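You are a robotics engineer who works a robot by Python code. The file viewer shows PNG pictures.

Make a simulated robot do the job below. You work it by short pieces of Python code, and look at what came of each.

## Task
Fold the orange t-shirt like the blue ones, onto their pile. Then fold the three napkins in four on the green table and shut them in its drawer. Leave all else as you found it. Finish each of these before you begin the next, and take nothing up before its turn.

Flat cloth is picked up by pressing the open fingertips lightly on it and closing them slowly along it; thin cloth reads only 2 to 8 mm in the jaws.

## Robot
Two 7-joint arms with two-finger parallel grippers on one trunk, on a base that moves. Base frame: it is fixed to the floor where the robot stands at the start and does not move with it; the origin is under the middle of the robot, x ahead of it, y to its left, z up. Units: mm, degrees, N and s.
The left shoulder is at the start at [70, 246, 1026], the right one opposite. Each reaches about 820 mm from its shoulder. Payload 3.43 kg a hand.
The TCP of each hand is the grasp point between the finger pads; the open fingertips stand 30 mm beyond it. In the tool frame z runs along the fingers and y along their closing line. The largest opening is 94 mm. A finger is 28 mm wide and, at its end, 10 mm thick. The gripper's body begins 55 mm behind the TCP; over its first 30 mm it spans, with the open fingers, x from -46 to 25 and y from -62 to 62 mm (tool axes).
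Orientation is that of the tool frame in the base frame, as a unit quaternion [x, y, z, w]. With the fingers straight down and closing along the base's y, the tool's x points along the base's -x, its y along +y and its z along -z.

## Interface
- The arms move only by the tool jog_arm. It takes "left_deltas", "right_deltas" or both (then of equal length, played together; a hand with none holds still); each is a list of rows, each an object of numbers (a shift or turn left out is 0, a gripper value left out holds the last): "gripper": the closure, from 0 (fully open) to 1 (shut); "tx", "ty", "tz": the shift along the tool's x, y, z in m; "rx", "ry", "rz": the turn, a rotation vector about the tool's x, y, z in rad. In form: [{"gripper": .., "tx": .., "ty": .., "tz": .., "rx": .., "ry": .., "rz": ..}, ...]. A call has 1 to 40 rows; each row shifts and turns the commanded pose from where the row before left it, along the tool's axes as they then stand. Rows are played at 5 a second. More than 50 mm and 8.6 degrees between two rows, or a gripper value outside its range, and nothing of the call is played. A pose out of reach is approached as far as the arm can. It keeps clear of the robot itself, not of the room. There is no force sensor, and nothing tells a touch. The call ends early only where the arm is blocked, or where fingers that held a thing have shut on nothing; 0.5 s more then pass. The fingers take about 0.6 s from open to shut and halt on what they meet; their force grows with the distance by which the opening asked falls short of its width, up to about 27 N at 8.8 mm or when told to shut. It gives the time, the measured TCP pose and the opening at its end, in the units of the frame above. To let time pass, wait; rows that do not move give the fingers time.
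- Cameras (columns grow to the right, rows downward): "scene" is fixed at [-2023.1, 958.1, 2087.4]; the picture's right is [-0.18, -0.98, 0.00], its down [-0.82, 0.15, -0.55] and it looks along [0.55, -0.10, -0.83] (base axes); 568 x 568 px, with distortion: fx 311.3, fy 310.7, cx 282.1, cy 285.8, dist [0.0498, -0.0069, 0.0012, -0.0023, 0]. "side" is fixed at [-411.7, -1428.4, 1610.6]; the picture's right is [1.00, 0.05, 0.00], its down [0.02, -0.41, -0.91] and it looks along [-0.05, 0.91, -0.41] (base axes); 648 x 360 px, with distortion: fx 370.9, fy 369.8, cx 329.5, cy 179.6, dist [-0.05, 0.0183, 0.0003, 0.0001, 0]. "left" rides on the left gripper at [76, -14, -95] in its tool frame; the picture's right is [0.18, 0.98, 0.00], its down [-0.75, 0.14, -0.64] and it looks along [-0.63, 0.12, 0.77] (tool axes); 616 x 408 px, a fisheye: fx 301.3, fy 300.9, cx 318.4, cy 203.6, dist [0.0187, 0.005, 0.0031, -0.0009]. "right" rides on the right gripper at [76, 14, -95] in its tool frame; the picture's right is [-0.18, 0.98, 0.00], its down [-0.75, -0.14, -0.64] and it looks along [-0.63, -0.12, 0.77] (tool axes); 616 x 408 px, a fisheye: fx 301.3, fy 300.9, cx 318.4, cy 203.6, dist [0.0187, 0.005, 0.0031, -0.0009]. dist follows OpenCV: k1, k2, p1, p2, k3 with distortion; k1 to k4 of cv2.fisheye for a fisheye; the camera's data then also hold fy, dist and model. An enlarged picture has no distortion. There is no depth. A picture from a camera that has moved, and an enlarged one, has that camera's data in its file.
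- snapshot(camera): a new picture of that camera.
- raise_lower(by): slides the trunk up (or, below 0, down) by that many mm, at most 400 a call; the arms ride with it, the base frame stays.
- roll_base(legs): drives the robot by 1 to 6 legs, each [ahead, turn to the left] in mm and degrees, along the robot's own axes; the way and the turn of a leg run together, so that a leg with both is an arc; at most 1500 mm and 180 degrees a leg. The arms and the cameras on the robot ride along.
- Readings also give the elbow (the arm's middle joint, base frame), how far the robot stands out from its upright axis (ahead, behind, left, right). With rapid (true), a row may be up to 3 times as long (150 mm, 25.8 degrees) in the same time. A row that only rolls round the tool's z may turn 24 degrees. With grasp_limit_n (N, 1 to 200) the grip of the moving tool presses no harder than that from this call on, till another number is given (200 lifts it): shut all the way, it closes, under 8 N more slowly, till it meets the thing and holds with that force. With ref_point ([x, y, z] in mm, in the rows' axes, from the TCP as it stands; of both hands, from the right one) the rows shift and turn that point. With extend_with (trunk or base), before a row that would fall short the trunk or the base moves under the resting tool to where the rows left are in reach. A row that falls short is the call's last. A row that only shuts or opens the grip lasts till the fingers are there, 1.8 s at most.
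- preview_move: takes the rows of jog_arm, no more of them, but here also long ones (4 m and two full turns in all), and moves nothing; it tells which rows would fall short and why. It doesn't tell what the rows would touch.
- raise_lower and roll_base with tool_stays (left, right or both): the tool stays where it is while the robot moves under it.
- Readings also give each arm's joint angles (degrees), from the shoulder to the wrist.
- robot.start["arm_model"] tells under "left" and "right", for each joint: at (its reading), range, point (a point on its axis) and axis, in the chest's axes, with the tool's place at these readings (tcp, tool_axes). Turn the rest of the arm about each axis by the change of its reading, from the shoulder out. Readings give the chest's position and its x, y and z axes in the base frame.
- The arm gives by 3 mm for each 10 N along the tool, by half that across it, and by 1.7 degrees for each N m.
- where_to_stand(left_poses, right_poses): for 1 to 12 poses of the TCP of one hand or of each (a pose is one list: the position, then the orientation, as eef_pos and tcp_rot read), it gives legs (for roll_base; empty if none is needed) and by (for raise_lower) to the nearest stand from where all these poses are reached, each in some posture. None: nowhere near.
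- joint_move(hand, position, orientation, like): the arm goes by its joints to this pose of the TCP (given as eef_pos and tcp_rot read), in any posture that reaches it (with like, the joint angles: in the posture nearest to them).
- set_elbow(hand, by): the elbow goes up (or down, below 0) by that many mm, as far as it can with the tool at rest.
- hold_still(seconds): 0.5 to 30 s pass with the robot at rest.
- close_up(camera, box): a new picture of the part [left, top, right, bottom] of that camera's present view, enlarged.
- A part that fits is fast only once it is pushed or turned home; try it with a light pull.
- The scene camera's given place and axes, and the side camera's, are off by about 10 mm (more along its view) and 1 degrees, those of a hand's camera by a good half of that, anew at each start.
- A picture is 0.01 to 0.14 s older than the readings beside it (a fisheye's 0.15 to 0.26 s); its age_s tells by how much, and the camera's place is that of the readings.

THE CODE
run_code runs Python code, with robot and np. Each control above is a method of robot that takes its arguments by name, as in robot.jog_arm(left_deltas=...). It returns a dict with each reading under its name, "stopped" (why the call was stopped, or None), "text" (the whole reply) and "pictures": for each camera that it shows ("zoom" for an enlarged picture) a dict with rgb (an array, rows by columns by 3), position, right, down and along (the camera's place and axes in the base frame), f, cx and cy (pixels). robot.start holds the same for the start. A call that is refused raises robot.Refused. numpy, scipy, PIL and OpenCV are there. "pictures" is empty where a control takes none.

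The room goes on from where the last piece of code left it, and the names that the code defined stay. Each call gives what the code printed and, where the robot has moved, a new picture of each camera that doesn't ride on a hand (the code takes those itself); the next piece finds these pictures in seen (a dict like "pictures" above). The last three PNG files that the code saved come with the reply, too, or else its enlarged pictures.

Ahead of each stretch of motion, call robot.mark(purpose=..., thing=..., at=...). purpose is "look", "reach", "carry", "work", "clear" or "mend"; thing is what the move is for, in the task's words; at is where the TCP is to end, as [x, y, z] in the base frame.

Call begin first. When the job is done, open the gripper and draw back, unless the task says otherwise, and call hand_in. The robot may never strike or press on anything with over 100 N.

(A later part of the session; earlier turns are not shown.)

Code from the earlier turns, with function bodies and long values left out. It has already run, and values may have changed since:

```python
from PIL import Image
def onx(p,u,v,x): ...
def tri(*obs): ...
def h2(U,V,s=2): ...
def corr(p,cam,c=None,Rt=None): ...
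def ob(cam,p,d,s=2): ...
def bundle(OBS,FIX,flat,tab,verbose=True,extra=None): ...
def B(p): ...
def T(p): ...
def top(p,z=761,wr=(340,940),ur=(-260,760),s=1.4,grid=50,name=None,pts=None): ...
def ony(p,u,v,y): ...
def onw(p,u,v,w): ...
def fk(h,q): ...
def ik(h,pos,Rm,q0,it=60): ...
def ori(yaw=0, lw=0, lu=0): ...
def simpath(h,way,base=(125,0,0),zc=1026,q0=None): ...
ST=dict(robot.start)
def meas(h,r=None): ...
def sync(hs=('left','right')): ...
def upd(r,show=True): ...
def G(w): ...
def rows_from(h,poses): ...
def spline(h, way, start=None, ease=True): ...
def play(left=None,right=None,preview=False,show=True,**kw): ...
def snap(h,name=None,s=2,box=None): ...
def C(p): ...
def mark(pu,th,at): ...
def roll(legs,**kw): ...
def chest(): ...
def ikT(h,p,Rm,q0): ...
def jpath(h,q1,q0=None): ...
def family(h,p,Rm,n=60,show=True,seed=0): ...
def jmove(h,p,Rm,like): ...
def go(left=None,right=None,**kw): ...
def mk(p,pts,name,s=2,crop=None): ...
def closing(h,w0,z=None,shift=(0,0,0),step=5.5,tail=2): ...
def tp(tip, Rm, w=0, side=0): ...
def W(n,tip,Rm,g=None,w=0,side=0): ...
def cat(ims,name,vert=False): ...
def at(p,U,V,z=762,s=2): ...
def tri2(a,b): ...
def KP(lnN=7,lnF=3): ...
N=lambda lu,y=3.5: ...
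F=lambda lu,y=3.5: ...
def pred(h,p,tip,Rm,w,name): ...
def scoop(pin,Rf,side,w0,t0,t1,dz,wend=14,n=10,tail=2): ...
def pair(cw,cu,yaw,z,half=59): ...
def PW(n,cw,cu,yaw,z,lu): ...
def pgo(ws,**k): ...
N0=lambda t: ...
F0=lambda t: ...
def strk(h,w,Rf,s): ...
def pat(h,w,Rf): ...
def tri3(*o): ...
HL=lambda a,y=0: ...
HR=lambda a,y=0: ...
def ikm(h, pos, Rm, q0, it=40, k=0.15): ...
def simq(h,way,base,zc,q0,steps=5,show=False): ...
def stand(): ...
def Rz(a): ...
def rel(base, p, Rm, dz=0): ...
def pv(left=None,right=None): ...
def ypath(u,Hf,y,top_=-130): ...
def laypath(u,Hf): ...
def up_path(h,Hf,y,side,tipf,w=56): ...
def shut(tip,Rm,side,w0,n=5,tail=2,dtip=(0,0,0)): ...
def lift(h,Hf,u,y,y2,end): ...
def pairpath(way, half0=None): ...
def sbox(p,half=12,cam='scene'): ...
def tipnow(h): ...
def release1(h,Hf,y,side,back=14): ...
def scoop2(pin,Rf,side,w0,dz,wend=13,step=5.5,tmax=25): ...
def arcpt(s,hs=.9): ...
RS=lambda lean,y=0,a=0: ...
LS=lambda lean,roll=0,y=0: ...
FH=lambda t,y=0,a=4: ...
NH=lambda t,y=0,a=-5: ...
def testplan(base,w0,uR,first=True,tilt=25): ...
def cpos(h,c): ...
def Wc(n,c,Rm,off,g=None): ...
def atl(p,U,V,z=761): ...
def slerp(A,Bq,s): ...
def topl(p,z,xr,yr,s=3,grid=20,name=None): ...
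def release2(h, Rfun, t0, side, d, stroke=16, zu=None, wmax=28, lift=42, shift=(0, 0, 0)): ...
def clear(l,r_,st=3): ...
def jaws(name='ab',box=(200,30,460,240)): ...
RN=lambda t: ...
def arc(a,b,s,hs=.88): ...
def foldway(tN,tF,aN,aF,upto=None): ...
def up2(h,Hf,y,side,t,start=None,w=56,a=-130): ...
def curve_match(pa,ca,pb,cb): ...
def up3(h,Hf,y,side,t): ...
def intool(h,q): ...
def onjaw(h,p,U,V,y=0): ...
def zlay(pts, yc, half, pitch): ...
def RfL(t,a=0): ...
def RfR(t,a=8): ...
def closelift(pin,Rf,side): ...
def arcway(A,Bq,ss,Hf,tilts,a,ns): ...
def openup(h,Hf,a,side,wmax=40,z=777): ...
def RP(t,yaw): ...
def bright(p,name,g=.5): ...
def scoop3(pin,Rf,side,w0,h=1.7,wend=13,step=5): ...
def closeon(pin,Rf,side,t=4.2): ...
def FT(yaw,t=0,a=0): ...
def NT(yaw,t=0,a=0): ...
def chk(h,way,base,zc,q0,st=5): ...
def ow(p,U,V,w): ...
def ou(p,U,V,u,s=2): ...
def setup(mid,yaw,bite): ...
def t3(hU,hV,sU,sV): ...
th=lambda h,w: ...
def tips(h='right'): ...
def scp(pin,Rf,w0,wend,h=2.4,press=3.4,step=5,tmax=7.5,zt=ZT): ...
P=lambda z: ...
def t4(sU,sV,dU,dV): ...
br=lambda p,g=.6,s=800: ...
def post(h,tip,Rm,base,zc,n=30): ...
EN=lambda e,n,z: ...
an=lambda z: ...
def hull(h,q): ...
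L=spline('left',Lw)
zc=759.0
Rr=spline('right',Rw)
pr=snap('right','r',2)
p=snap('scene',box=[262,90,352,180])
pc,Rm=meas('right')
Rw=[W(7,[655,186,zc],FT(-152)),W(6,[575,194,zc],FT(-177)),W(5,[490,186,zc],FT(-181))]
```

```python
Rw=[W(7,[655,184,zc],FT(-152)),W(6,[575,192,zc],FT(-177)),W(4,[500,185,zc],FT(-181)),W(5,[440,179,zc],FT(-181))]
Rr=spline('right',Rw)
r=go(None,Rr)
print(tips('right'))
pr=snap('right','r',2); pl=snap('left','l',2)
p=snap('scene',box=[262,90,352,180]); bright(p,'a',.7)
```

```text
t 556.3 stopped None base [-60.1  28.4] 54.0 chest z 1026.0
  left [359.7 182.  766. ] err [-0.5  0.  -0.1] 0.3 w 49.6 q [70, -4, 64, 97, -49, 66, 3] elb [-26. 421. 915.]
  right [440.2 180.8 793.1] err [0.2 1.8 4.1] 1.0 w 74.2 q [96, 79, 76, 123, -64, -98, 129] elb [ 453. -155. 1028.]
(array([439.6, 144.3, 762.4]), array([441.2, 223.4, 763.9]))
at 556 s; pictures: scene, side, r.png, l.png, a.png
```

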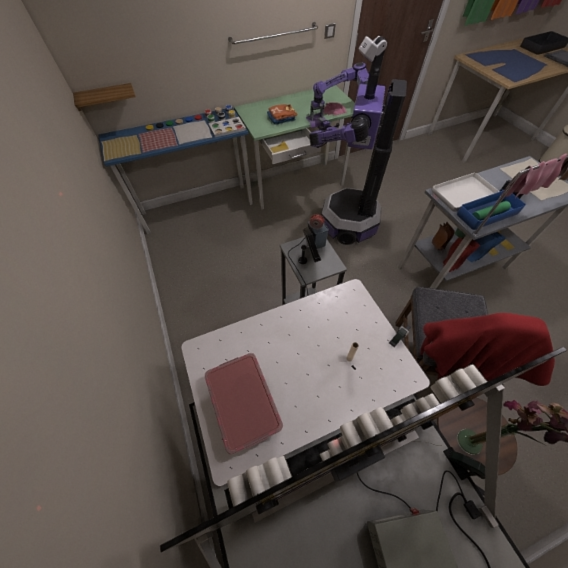

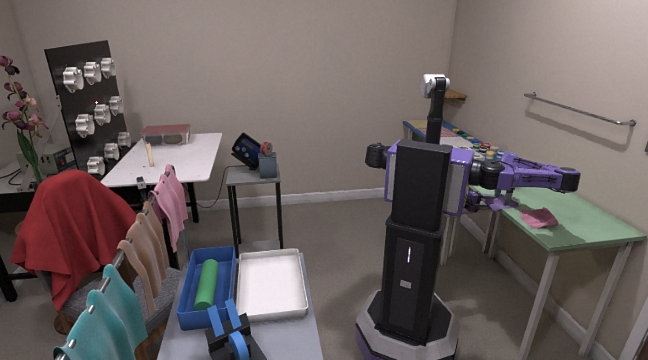

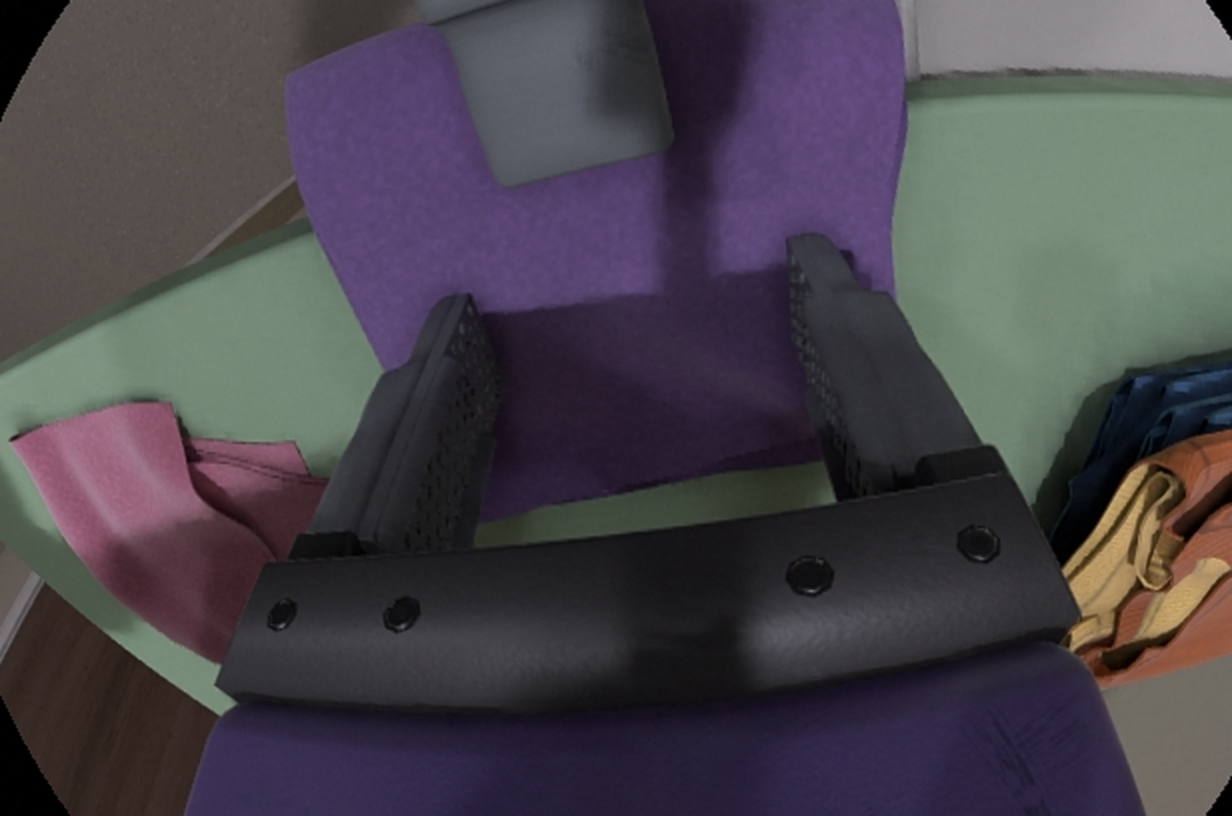

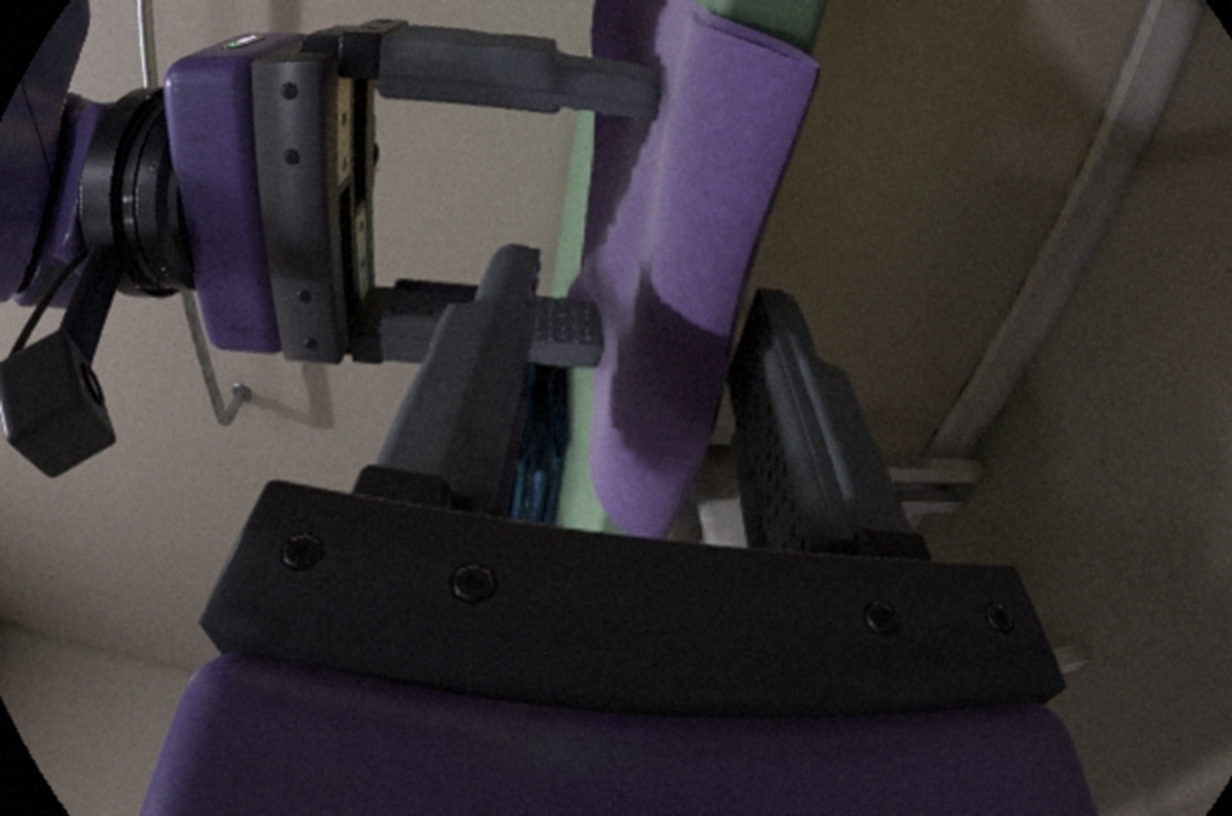

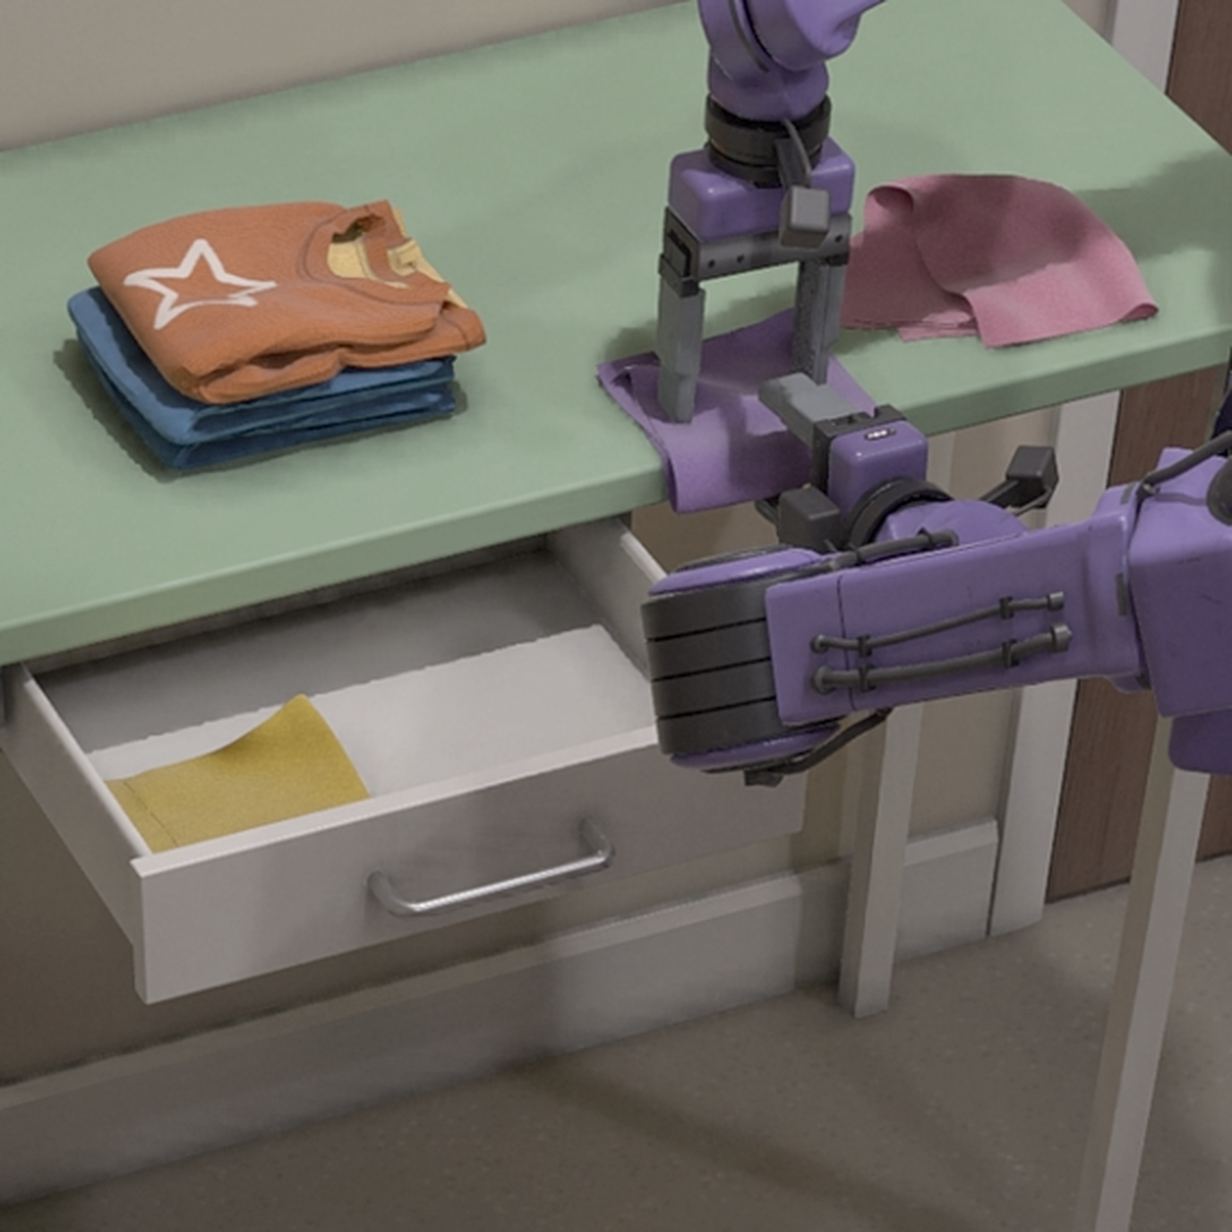

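```python
mark('reach','purple napkin',tp([392,182,762.5],HR(-84)))
R1=HR(-84)
L=spline('left',[W(2,[390,182,763],R1,G(32)),W(4,[392,182,762.5],R1,1.0)])
L+= [L[-1]]*1
r=go(L,None)
pl=snap('left','l',2); pr=snap('right','r',2)
```

```text
t 559.0 stopped None base [-60.1  28.4] 54.0 chest z 1026.0
  left [361.5 181.5 765.1] err [-0.7 -0.5 -0.5] 0.3 w 6.1 q [70, -4, 64, 96, -49, 65, 3] elb [-25. 420. 915.]
  right [439.7 180.9 793.1] err [-0.3  1.9  4.1] 1.0 w 74.2 q [96, 79, 76, 123, -64, -98, 129] elb [ 453. -155. 1028.]
at 559 s; pictures: scene, side, l.png, r.png
```

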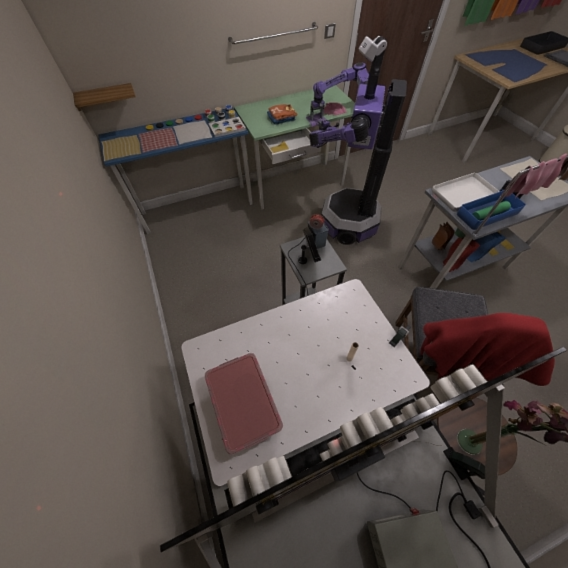

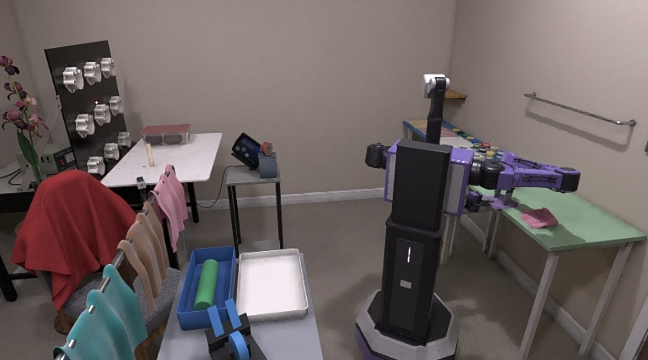

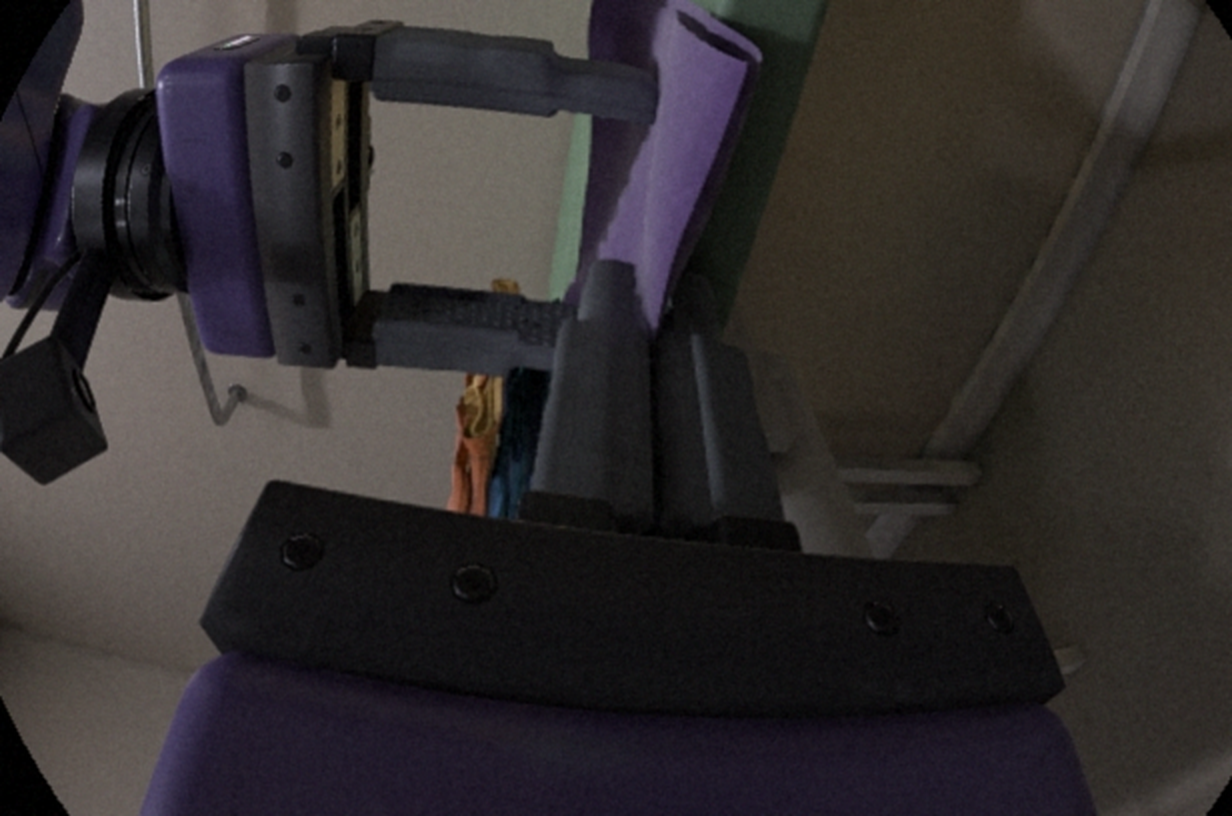

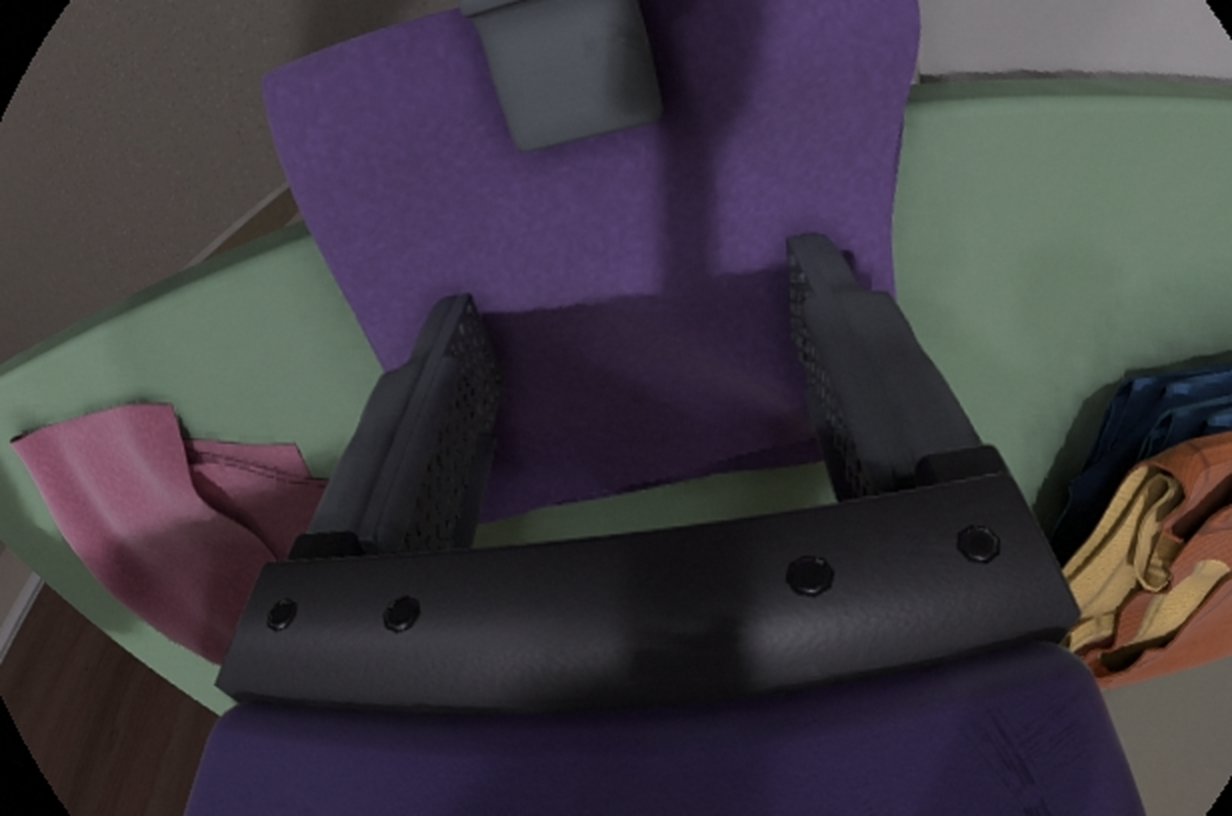

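```python
Lw=[W(2,[392,182,762.5],HR(-84)),W(4,[363,188,772],HR(-64)),W(5,[358,290,779],HR(-58)),W(7,[358,436,780],HR(-52))]
L=spline('left',Lw)
Rw=[W(2,[440,179,790],FT(-181)),W(3,[470,160,845],FT(-160)),W(17,[615,10,850],FT(-30),G(90))]
Rr=spline('right',Rw)
print(simq('left',[(w[1],w[2]) for w in Lw],stand(),1025,ST['left_joint angles'],5,False))
print(simq('right',[(w[1],w[2]) for w in Rw],stand(),1025,ST['right_joint angles'],8,True))
mark('carry','purple napkin',tp([276,440,670],HR(-8)))
r=go(L,Rr)
p=snap('scene',box=[262,90,352,180]); bright(p,'a',.7)
pl=snap('left','l',2); pr=snap('right','r',2)
```

```text
(np.float64(0.034007851119948425), np.float64(24.79441485121427), array([ 90.2,  23.5,  72.3,  95.2,  46.9,  29.9, -55. ]))
right [440. 179. 820.] err 0.0 [  99.   79.   77.  123.  -58. -104.  131.] marg 21.0 4 elbow [ 455. -156. 1032.] wrist [ 440.  179. 1010.]
right [470. 160. 875.] err 0.1 [ 104.   83.   82.  120.  -47. -116.  110.] marg 24.0 4 elbow [ 448. -174. 1037.] wrist [ 470.  160. 1065.]
right [615.  10. 880.] err 0.0 [ 109.  100.   80.  101.  -48. -124.  -51.] marg 40.0 6 elbow [ 404. -245. 1013.] wrist [ 615.   10. 1070.]
(np.float64(0.10045279191130391), np.float64(21.214184558567837), array([ 109.3,  100. ,   80.4,  101.4,  -48. , -124.2,  -51. ]))
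t 564.0 stopped None base [-60.   28.4] 54.0 chest z 1026.6
  left [334.  436.2 798.1] err [-0.4  0.2 -0.4] 0.1 w 6.1 q [103, 18, 57, 96, 41, 19, -29] elb [-105.  496. 1076.]
  right [614.6   9.6 878.9] err [-0.4 -0.4 -1.1] 1.2 w 89.3 q [109, 101, 81, 102, -49, -122, -53] elb [ 400. -247. 1014.]
at 564 s; pictures: scene, side, a.png, l.png, r.png
```

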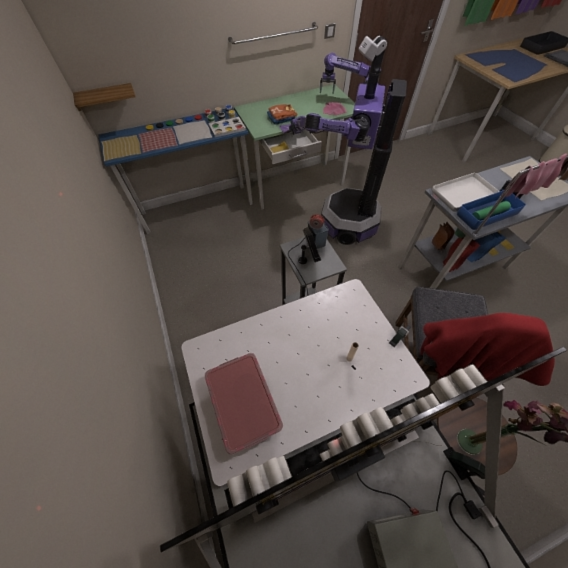

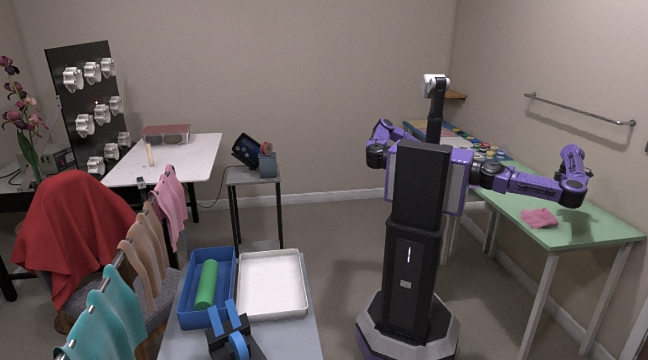

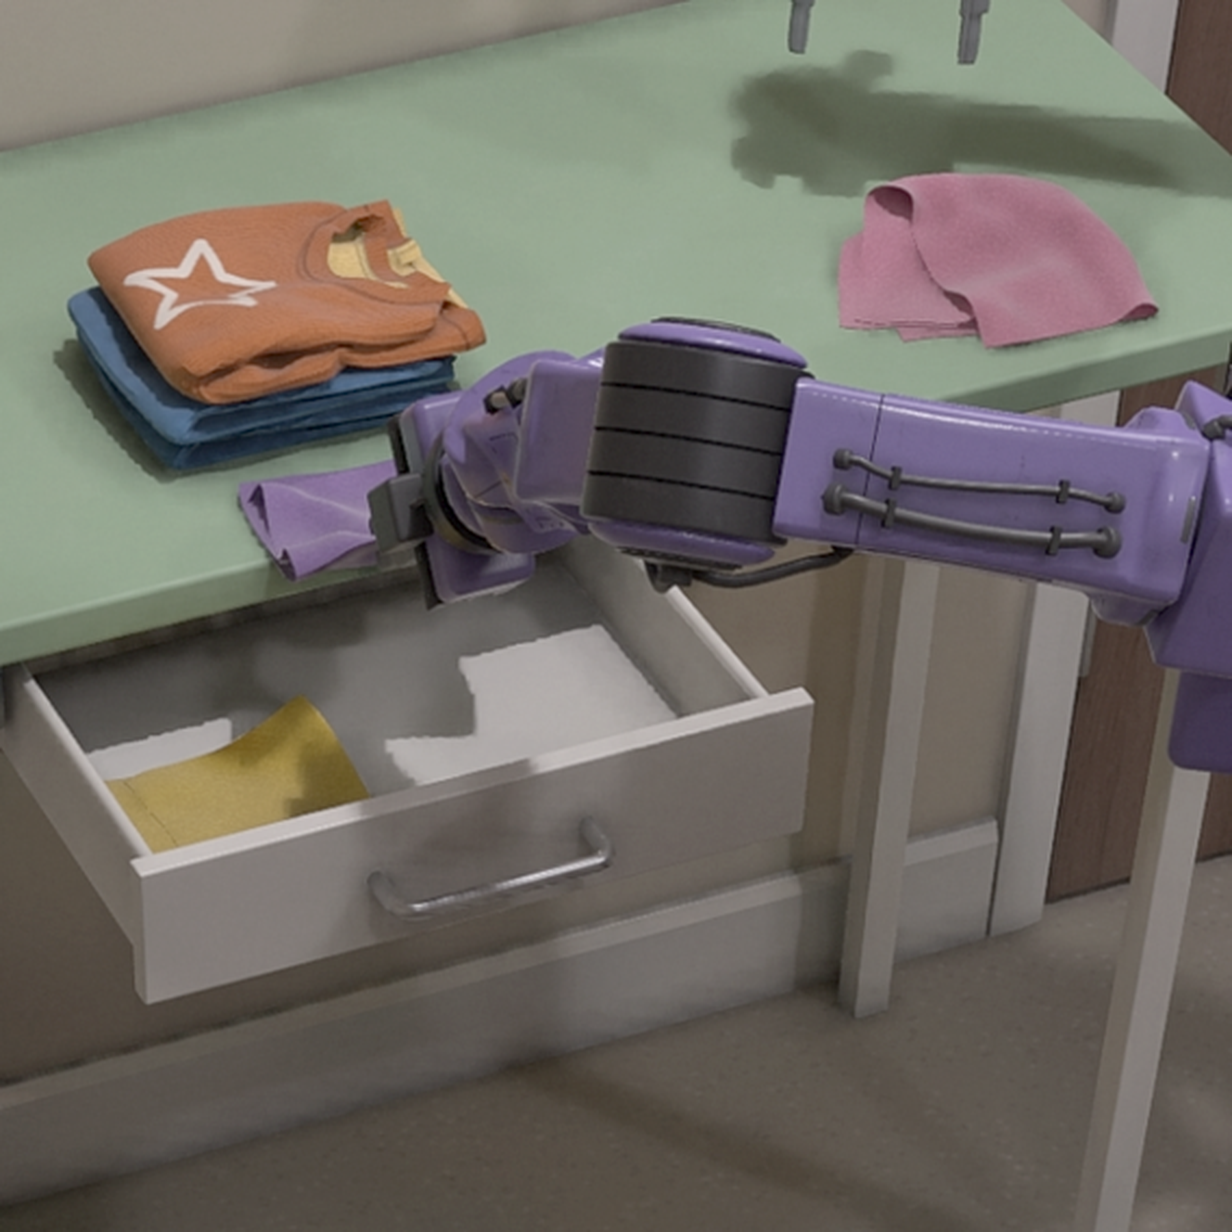

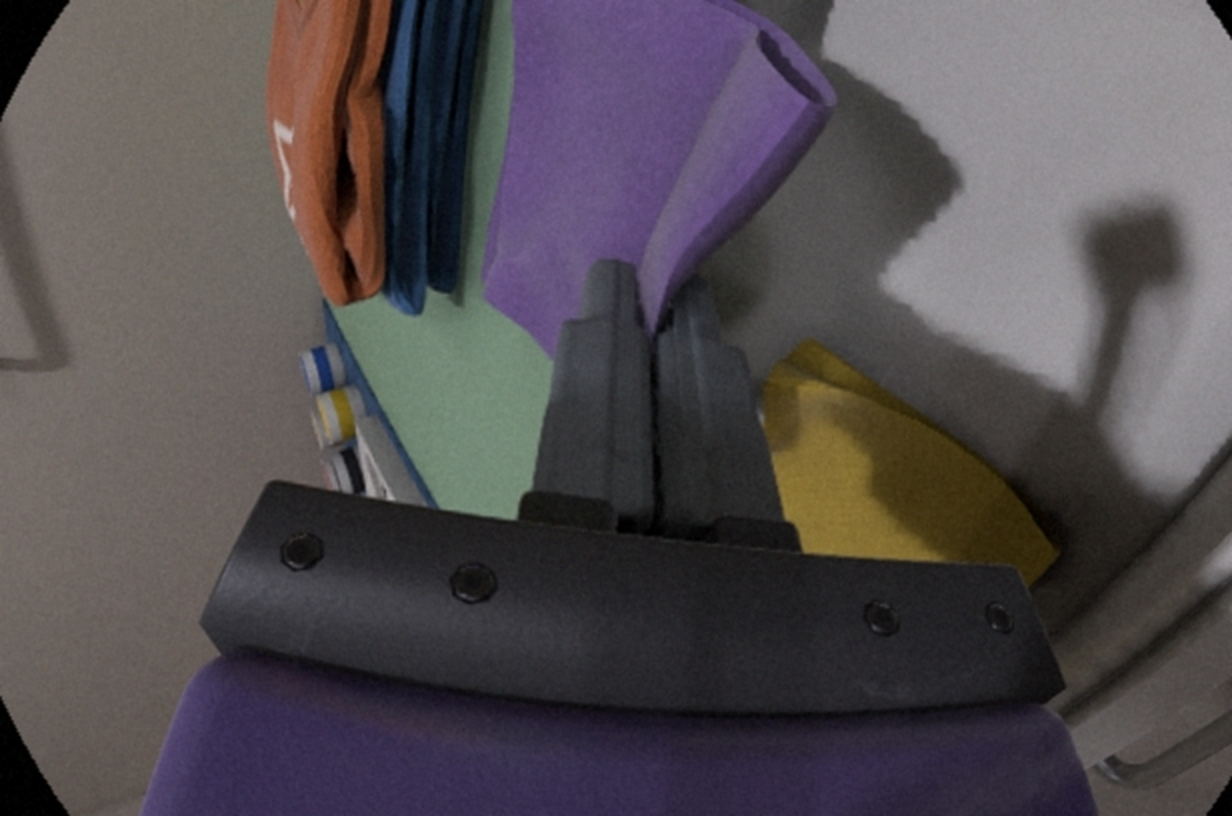

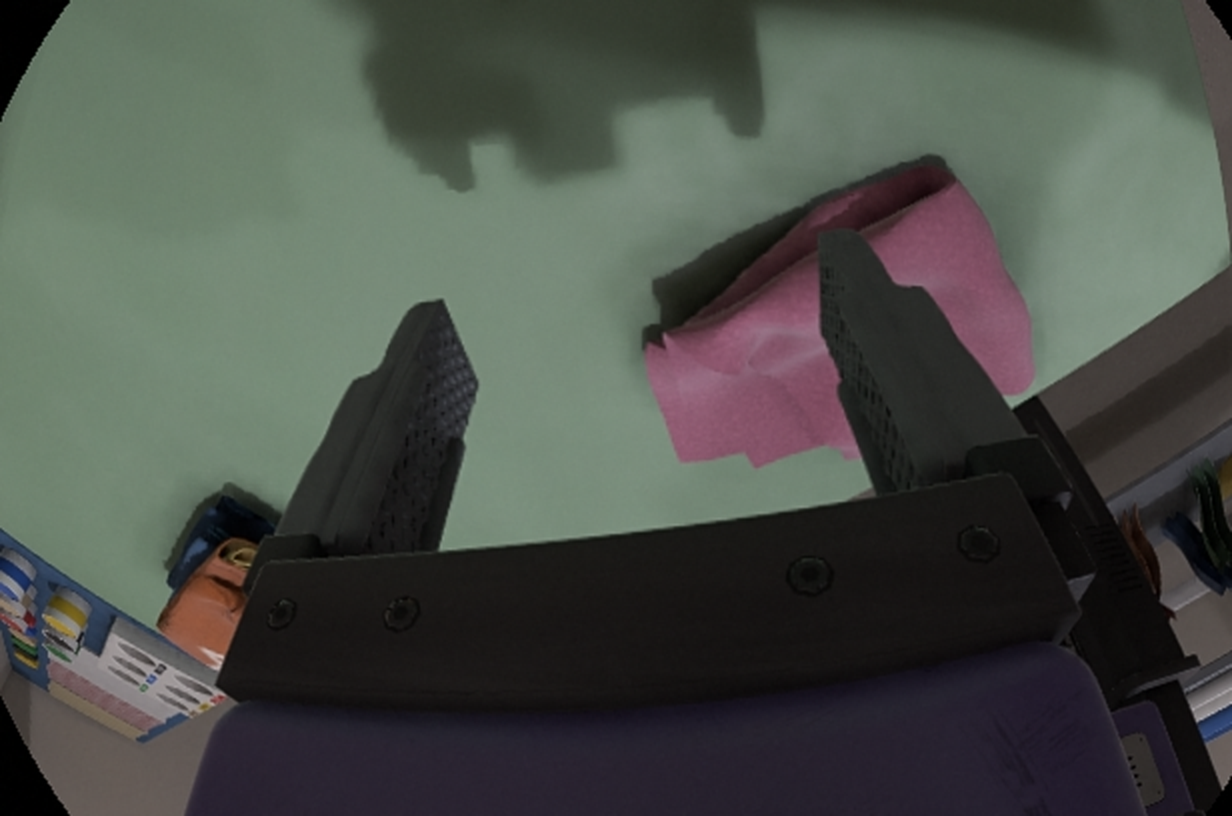

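```python
Lw=[W(3,[351,436,748],HR(-38)),W(3,[333,436,706],HR(-21)),W(3,[300,436,678],HR(-12)),W(3,[274,436,671],HR(-8))]
L=spline('left',Lw)
print(simq('left',[(w[1],w[2]) for w in Lw],stand(),1025,ST['left_joint angles'],5,False))
r=go(L,None)
p=snap('scene',box=[262,90,352,180]); bright(p,'a',.7)
pl=snap('left','l',2)
pz=snap('right',box=[300,50,540,250]); Image.fromarray((255*(pz['rgb']/255.)**.7).astype(np.uint8)).resize((1232,int(1232*pz['rgb'].shape[0]/pz['rgb'].shape[1])),Image.LANCZOS).save('z.png')
```

```text
(np.float64(0.1205389437234577), np.float64(30.24818909692202), array([ 92.3,   8.7,  63.9,  77.9,  77.6,  67.7, -94.8]))
t 566.9 stopped None base [-60.1  28.4] 54.0 chest z 1026.8
  left [269.5 435.8 700.9] err [-0.4 -0.2  0.2] 0.1 w 6.1 q [105, 0, 45, 78, 105, 52, -95] elb [ -32.  449. 1082.]
  right [614.5  10.  878.9] err [-0.5 -0.  -1.1] 1.2 w 89.3 q [108, 101, 81, 102, -49, -122, -53] elb [ 400. -247. 1014.]
at 567 s; pictures: scene, side, a.png, l.png, z.png
```

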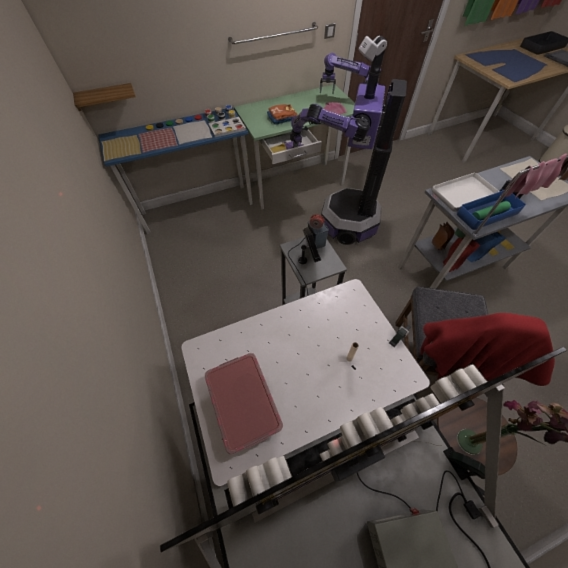

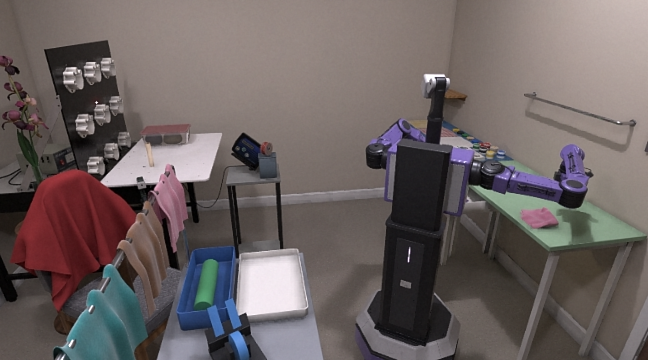

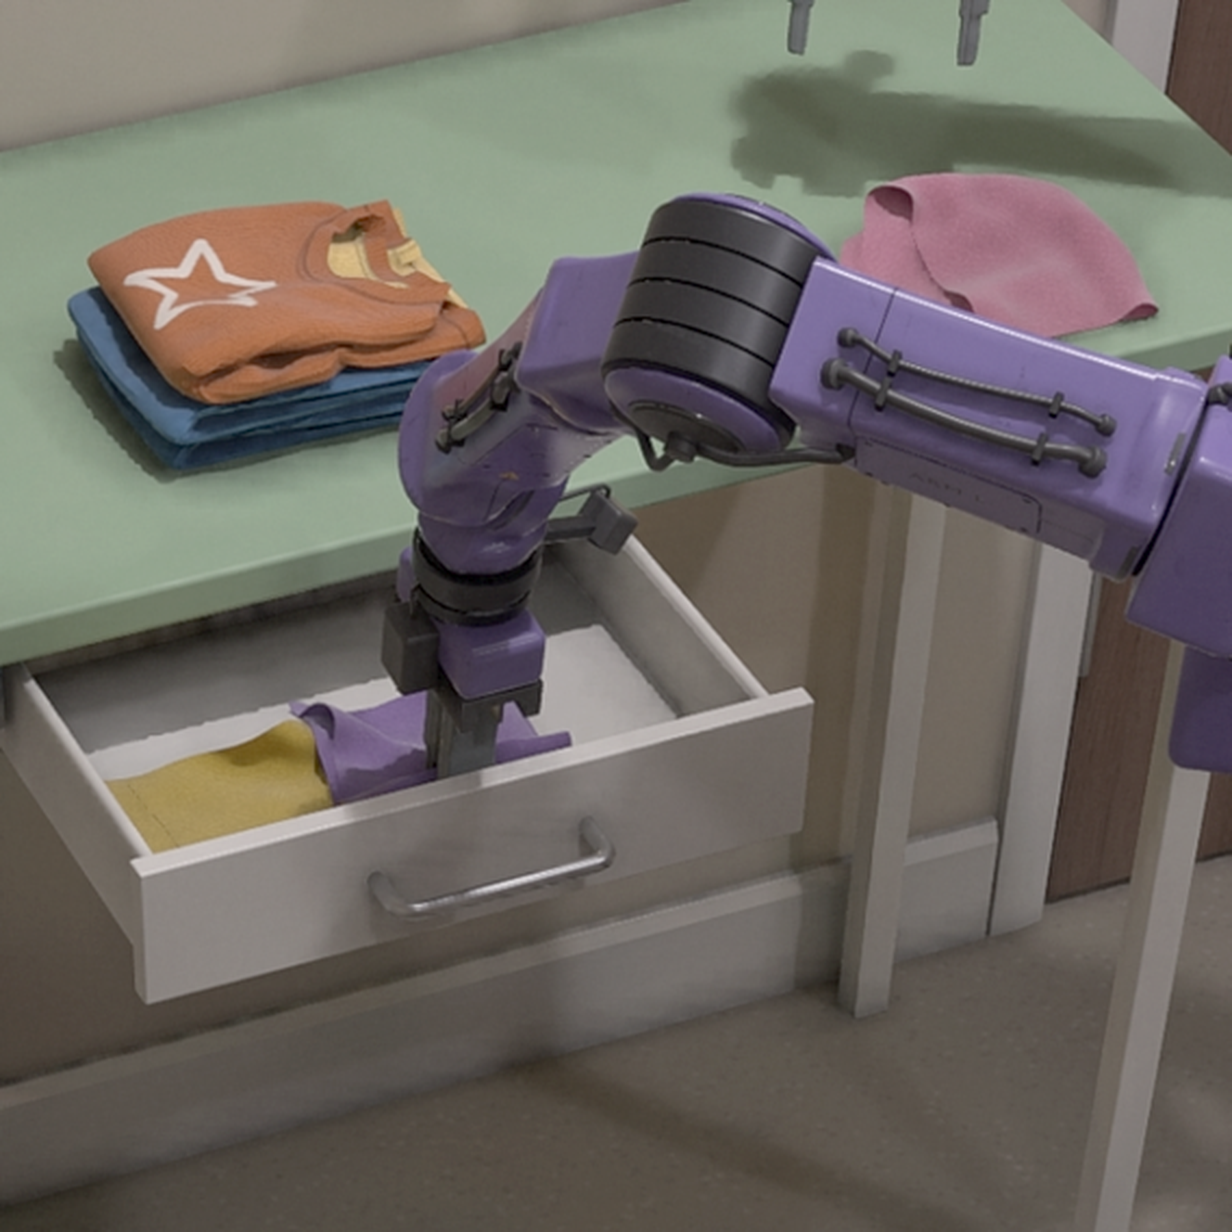

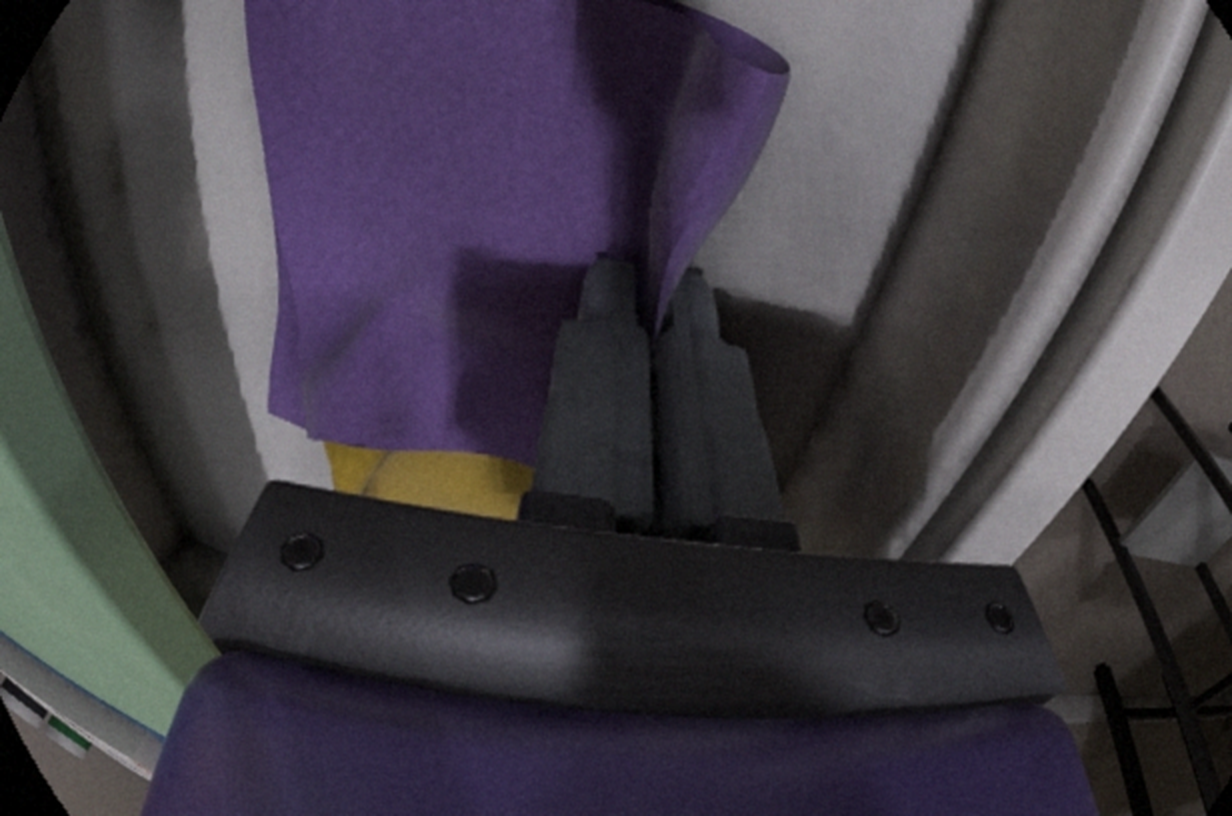

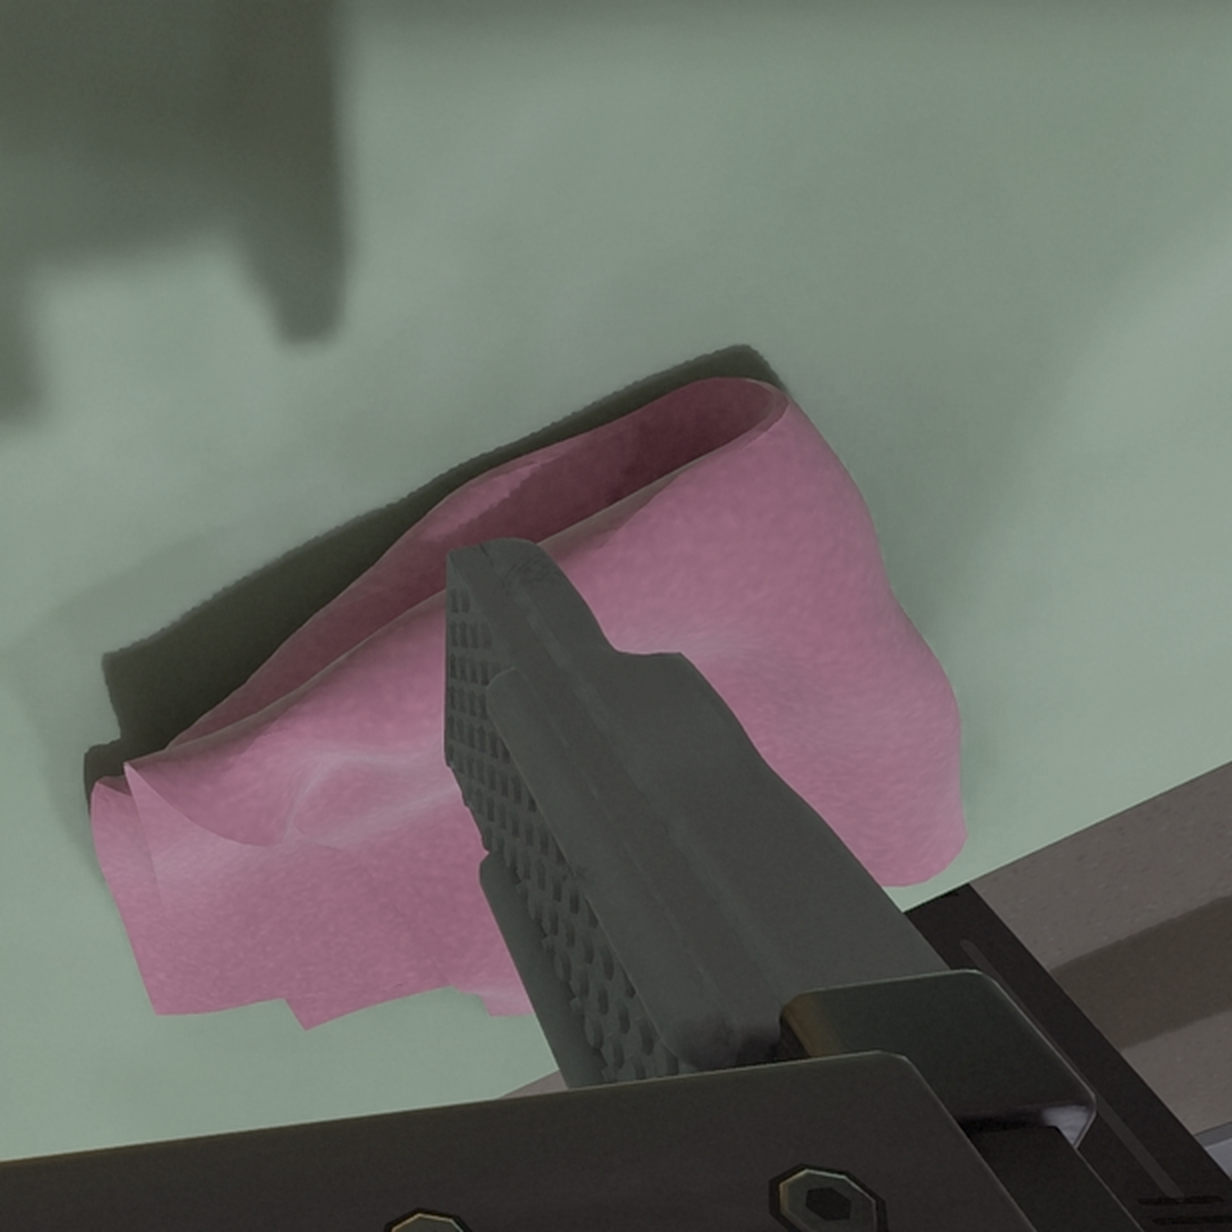

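```python
Lw=[W(3,[266,436,673],HR(-7),G(32)),W(3,[258,436,703],HR(-7),G(32)),W(4,[290,415,770],HR(-20),G(40))]
L=spline('left',Lw)
mark('clear','purple napkin',Lw[-1][1])
r=go(L,None)
p=snap('scene',box=[262,90,352,180]); bright(p,'a',.7)
pl=snap('left','l',2)
ps=snap('scene',box=[318,95,350,122]); bright(ps,'b',.7)
```

```text
t 569.4 stopped None base [-60.1  28.4] 54.0 chest z 1026.7
  left [279.8 415.  797.6] err [ 0.  -0.  -0.6] 0.1 w 41.0 q [118, 7, 50, 93, 103, 43, -84] elb [ -73.  454. 1147.]
  right [614.7  10.1 878.8] err [-0.3  0.1 -1.2] 1.2 w 89.3 q [108, 101, 81, 102, -49, -122, -53] elb [ 400. -247. 1014.]
at 569 s; pictures: scene, side, a.png, l.png, b.png
```

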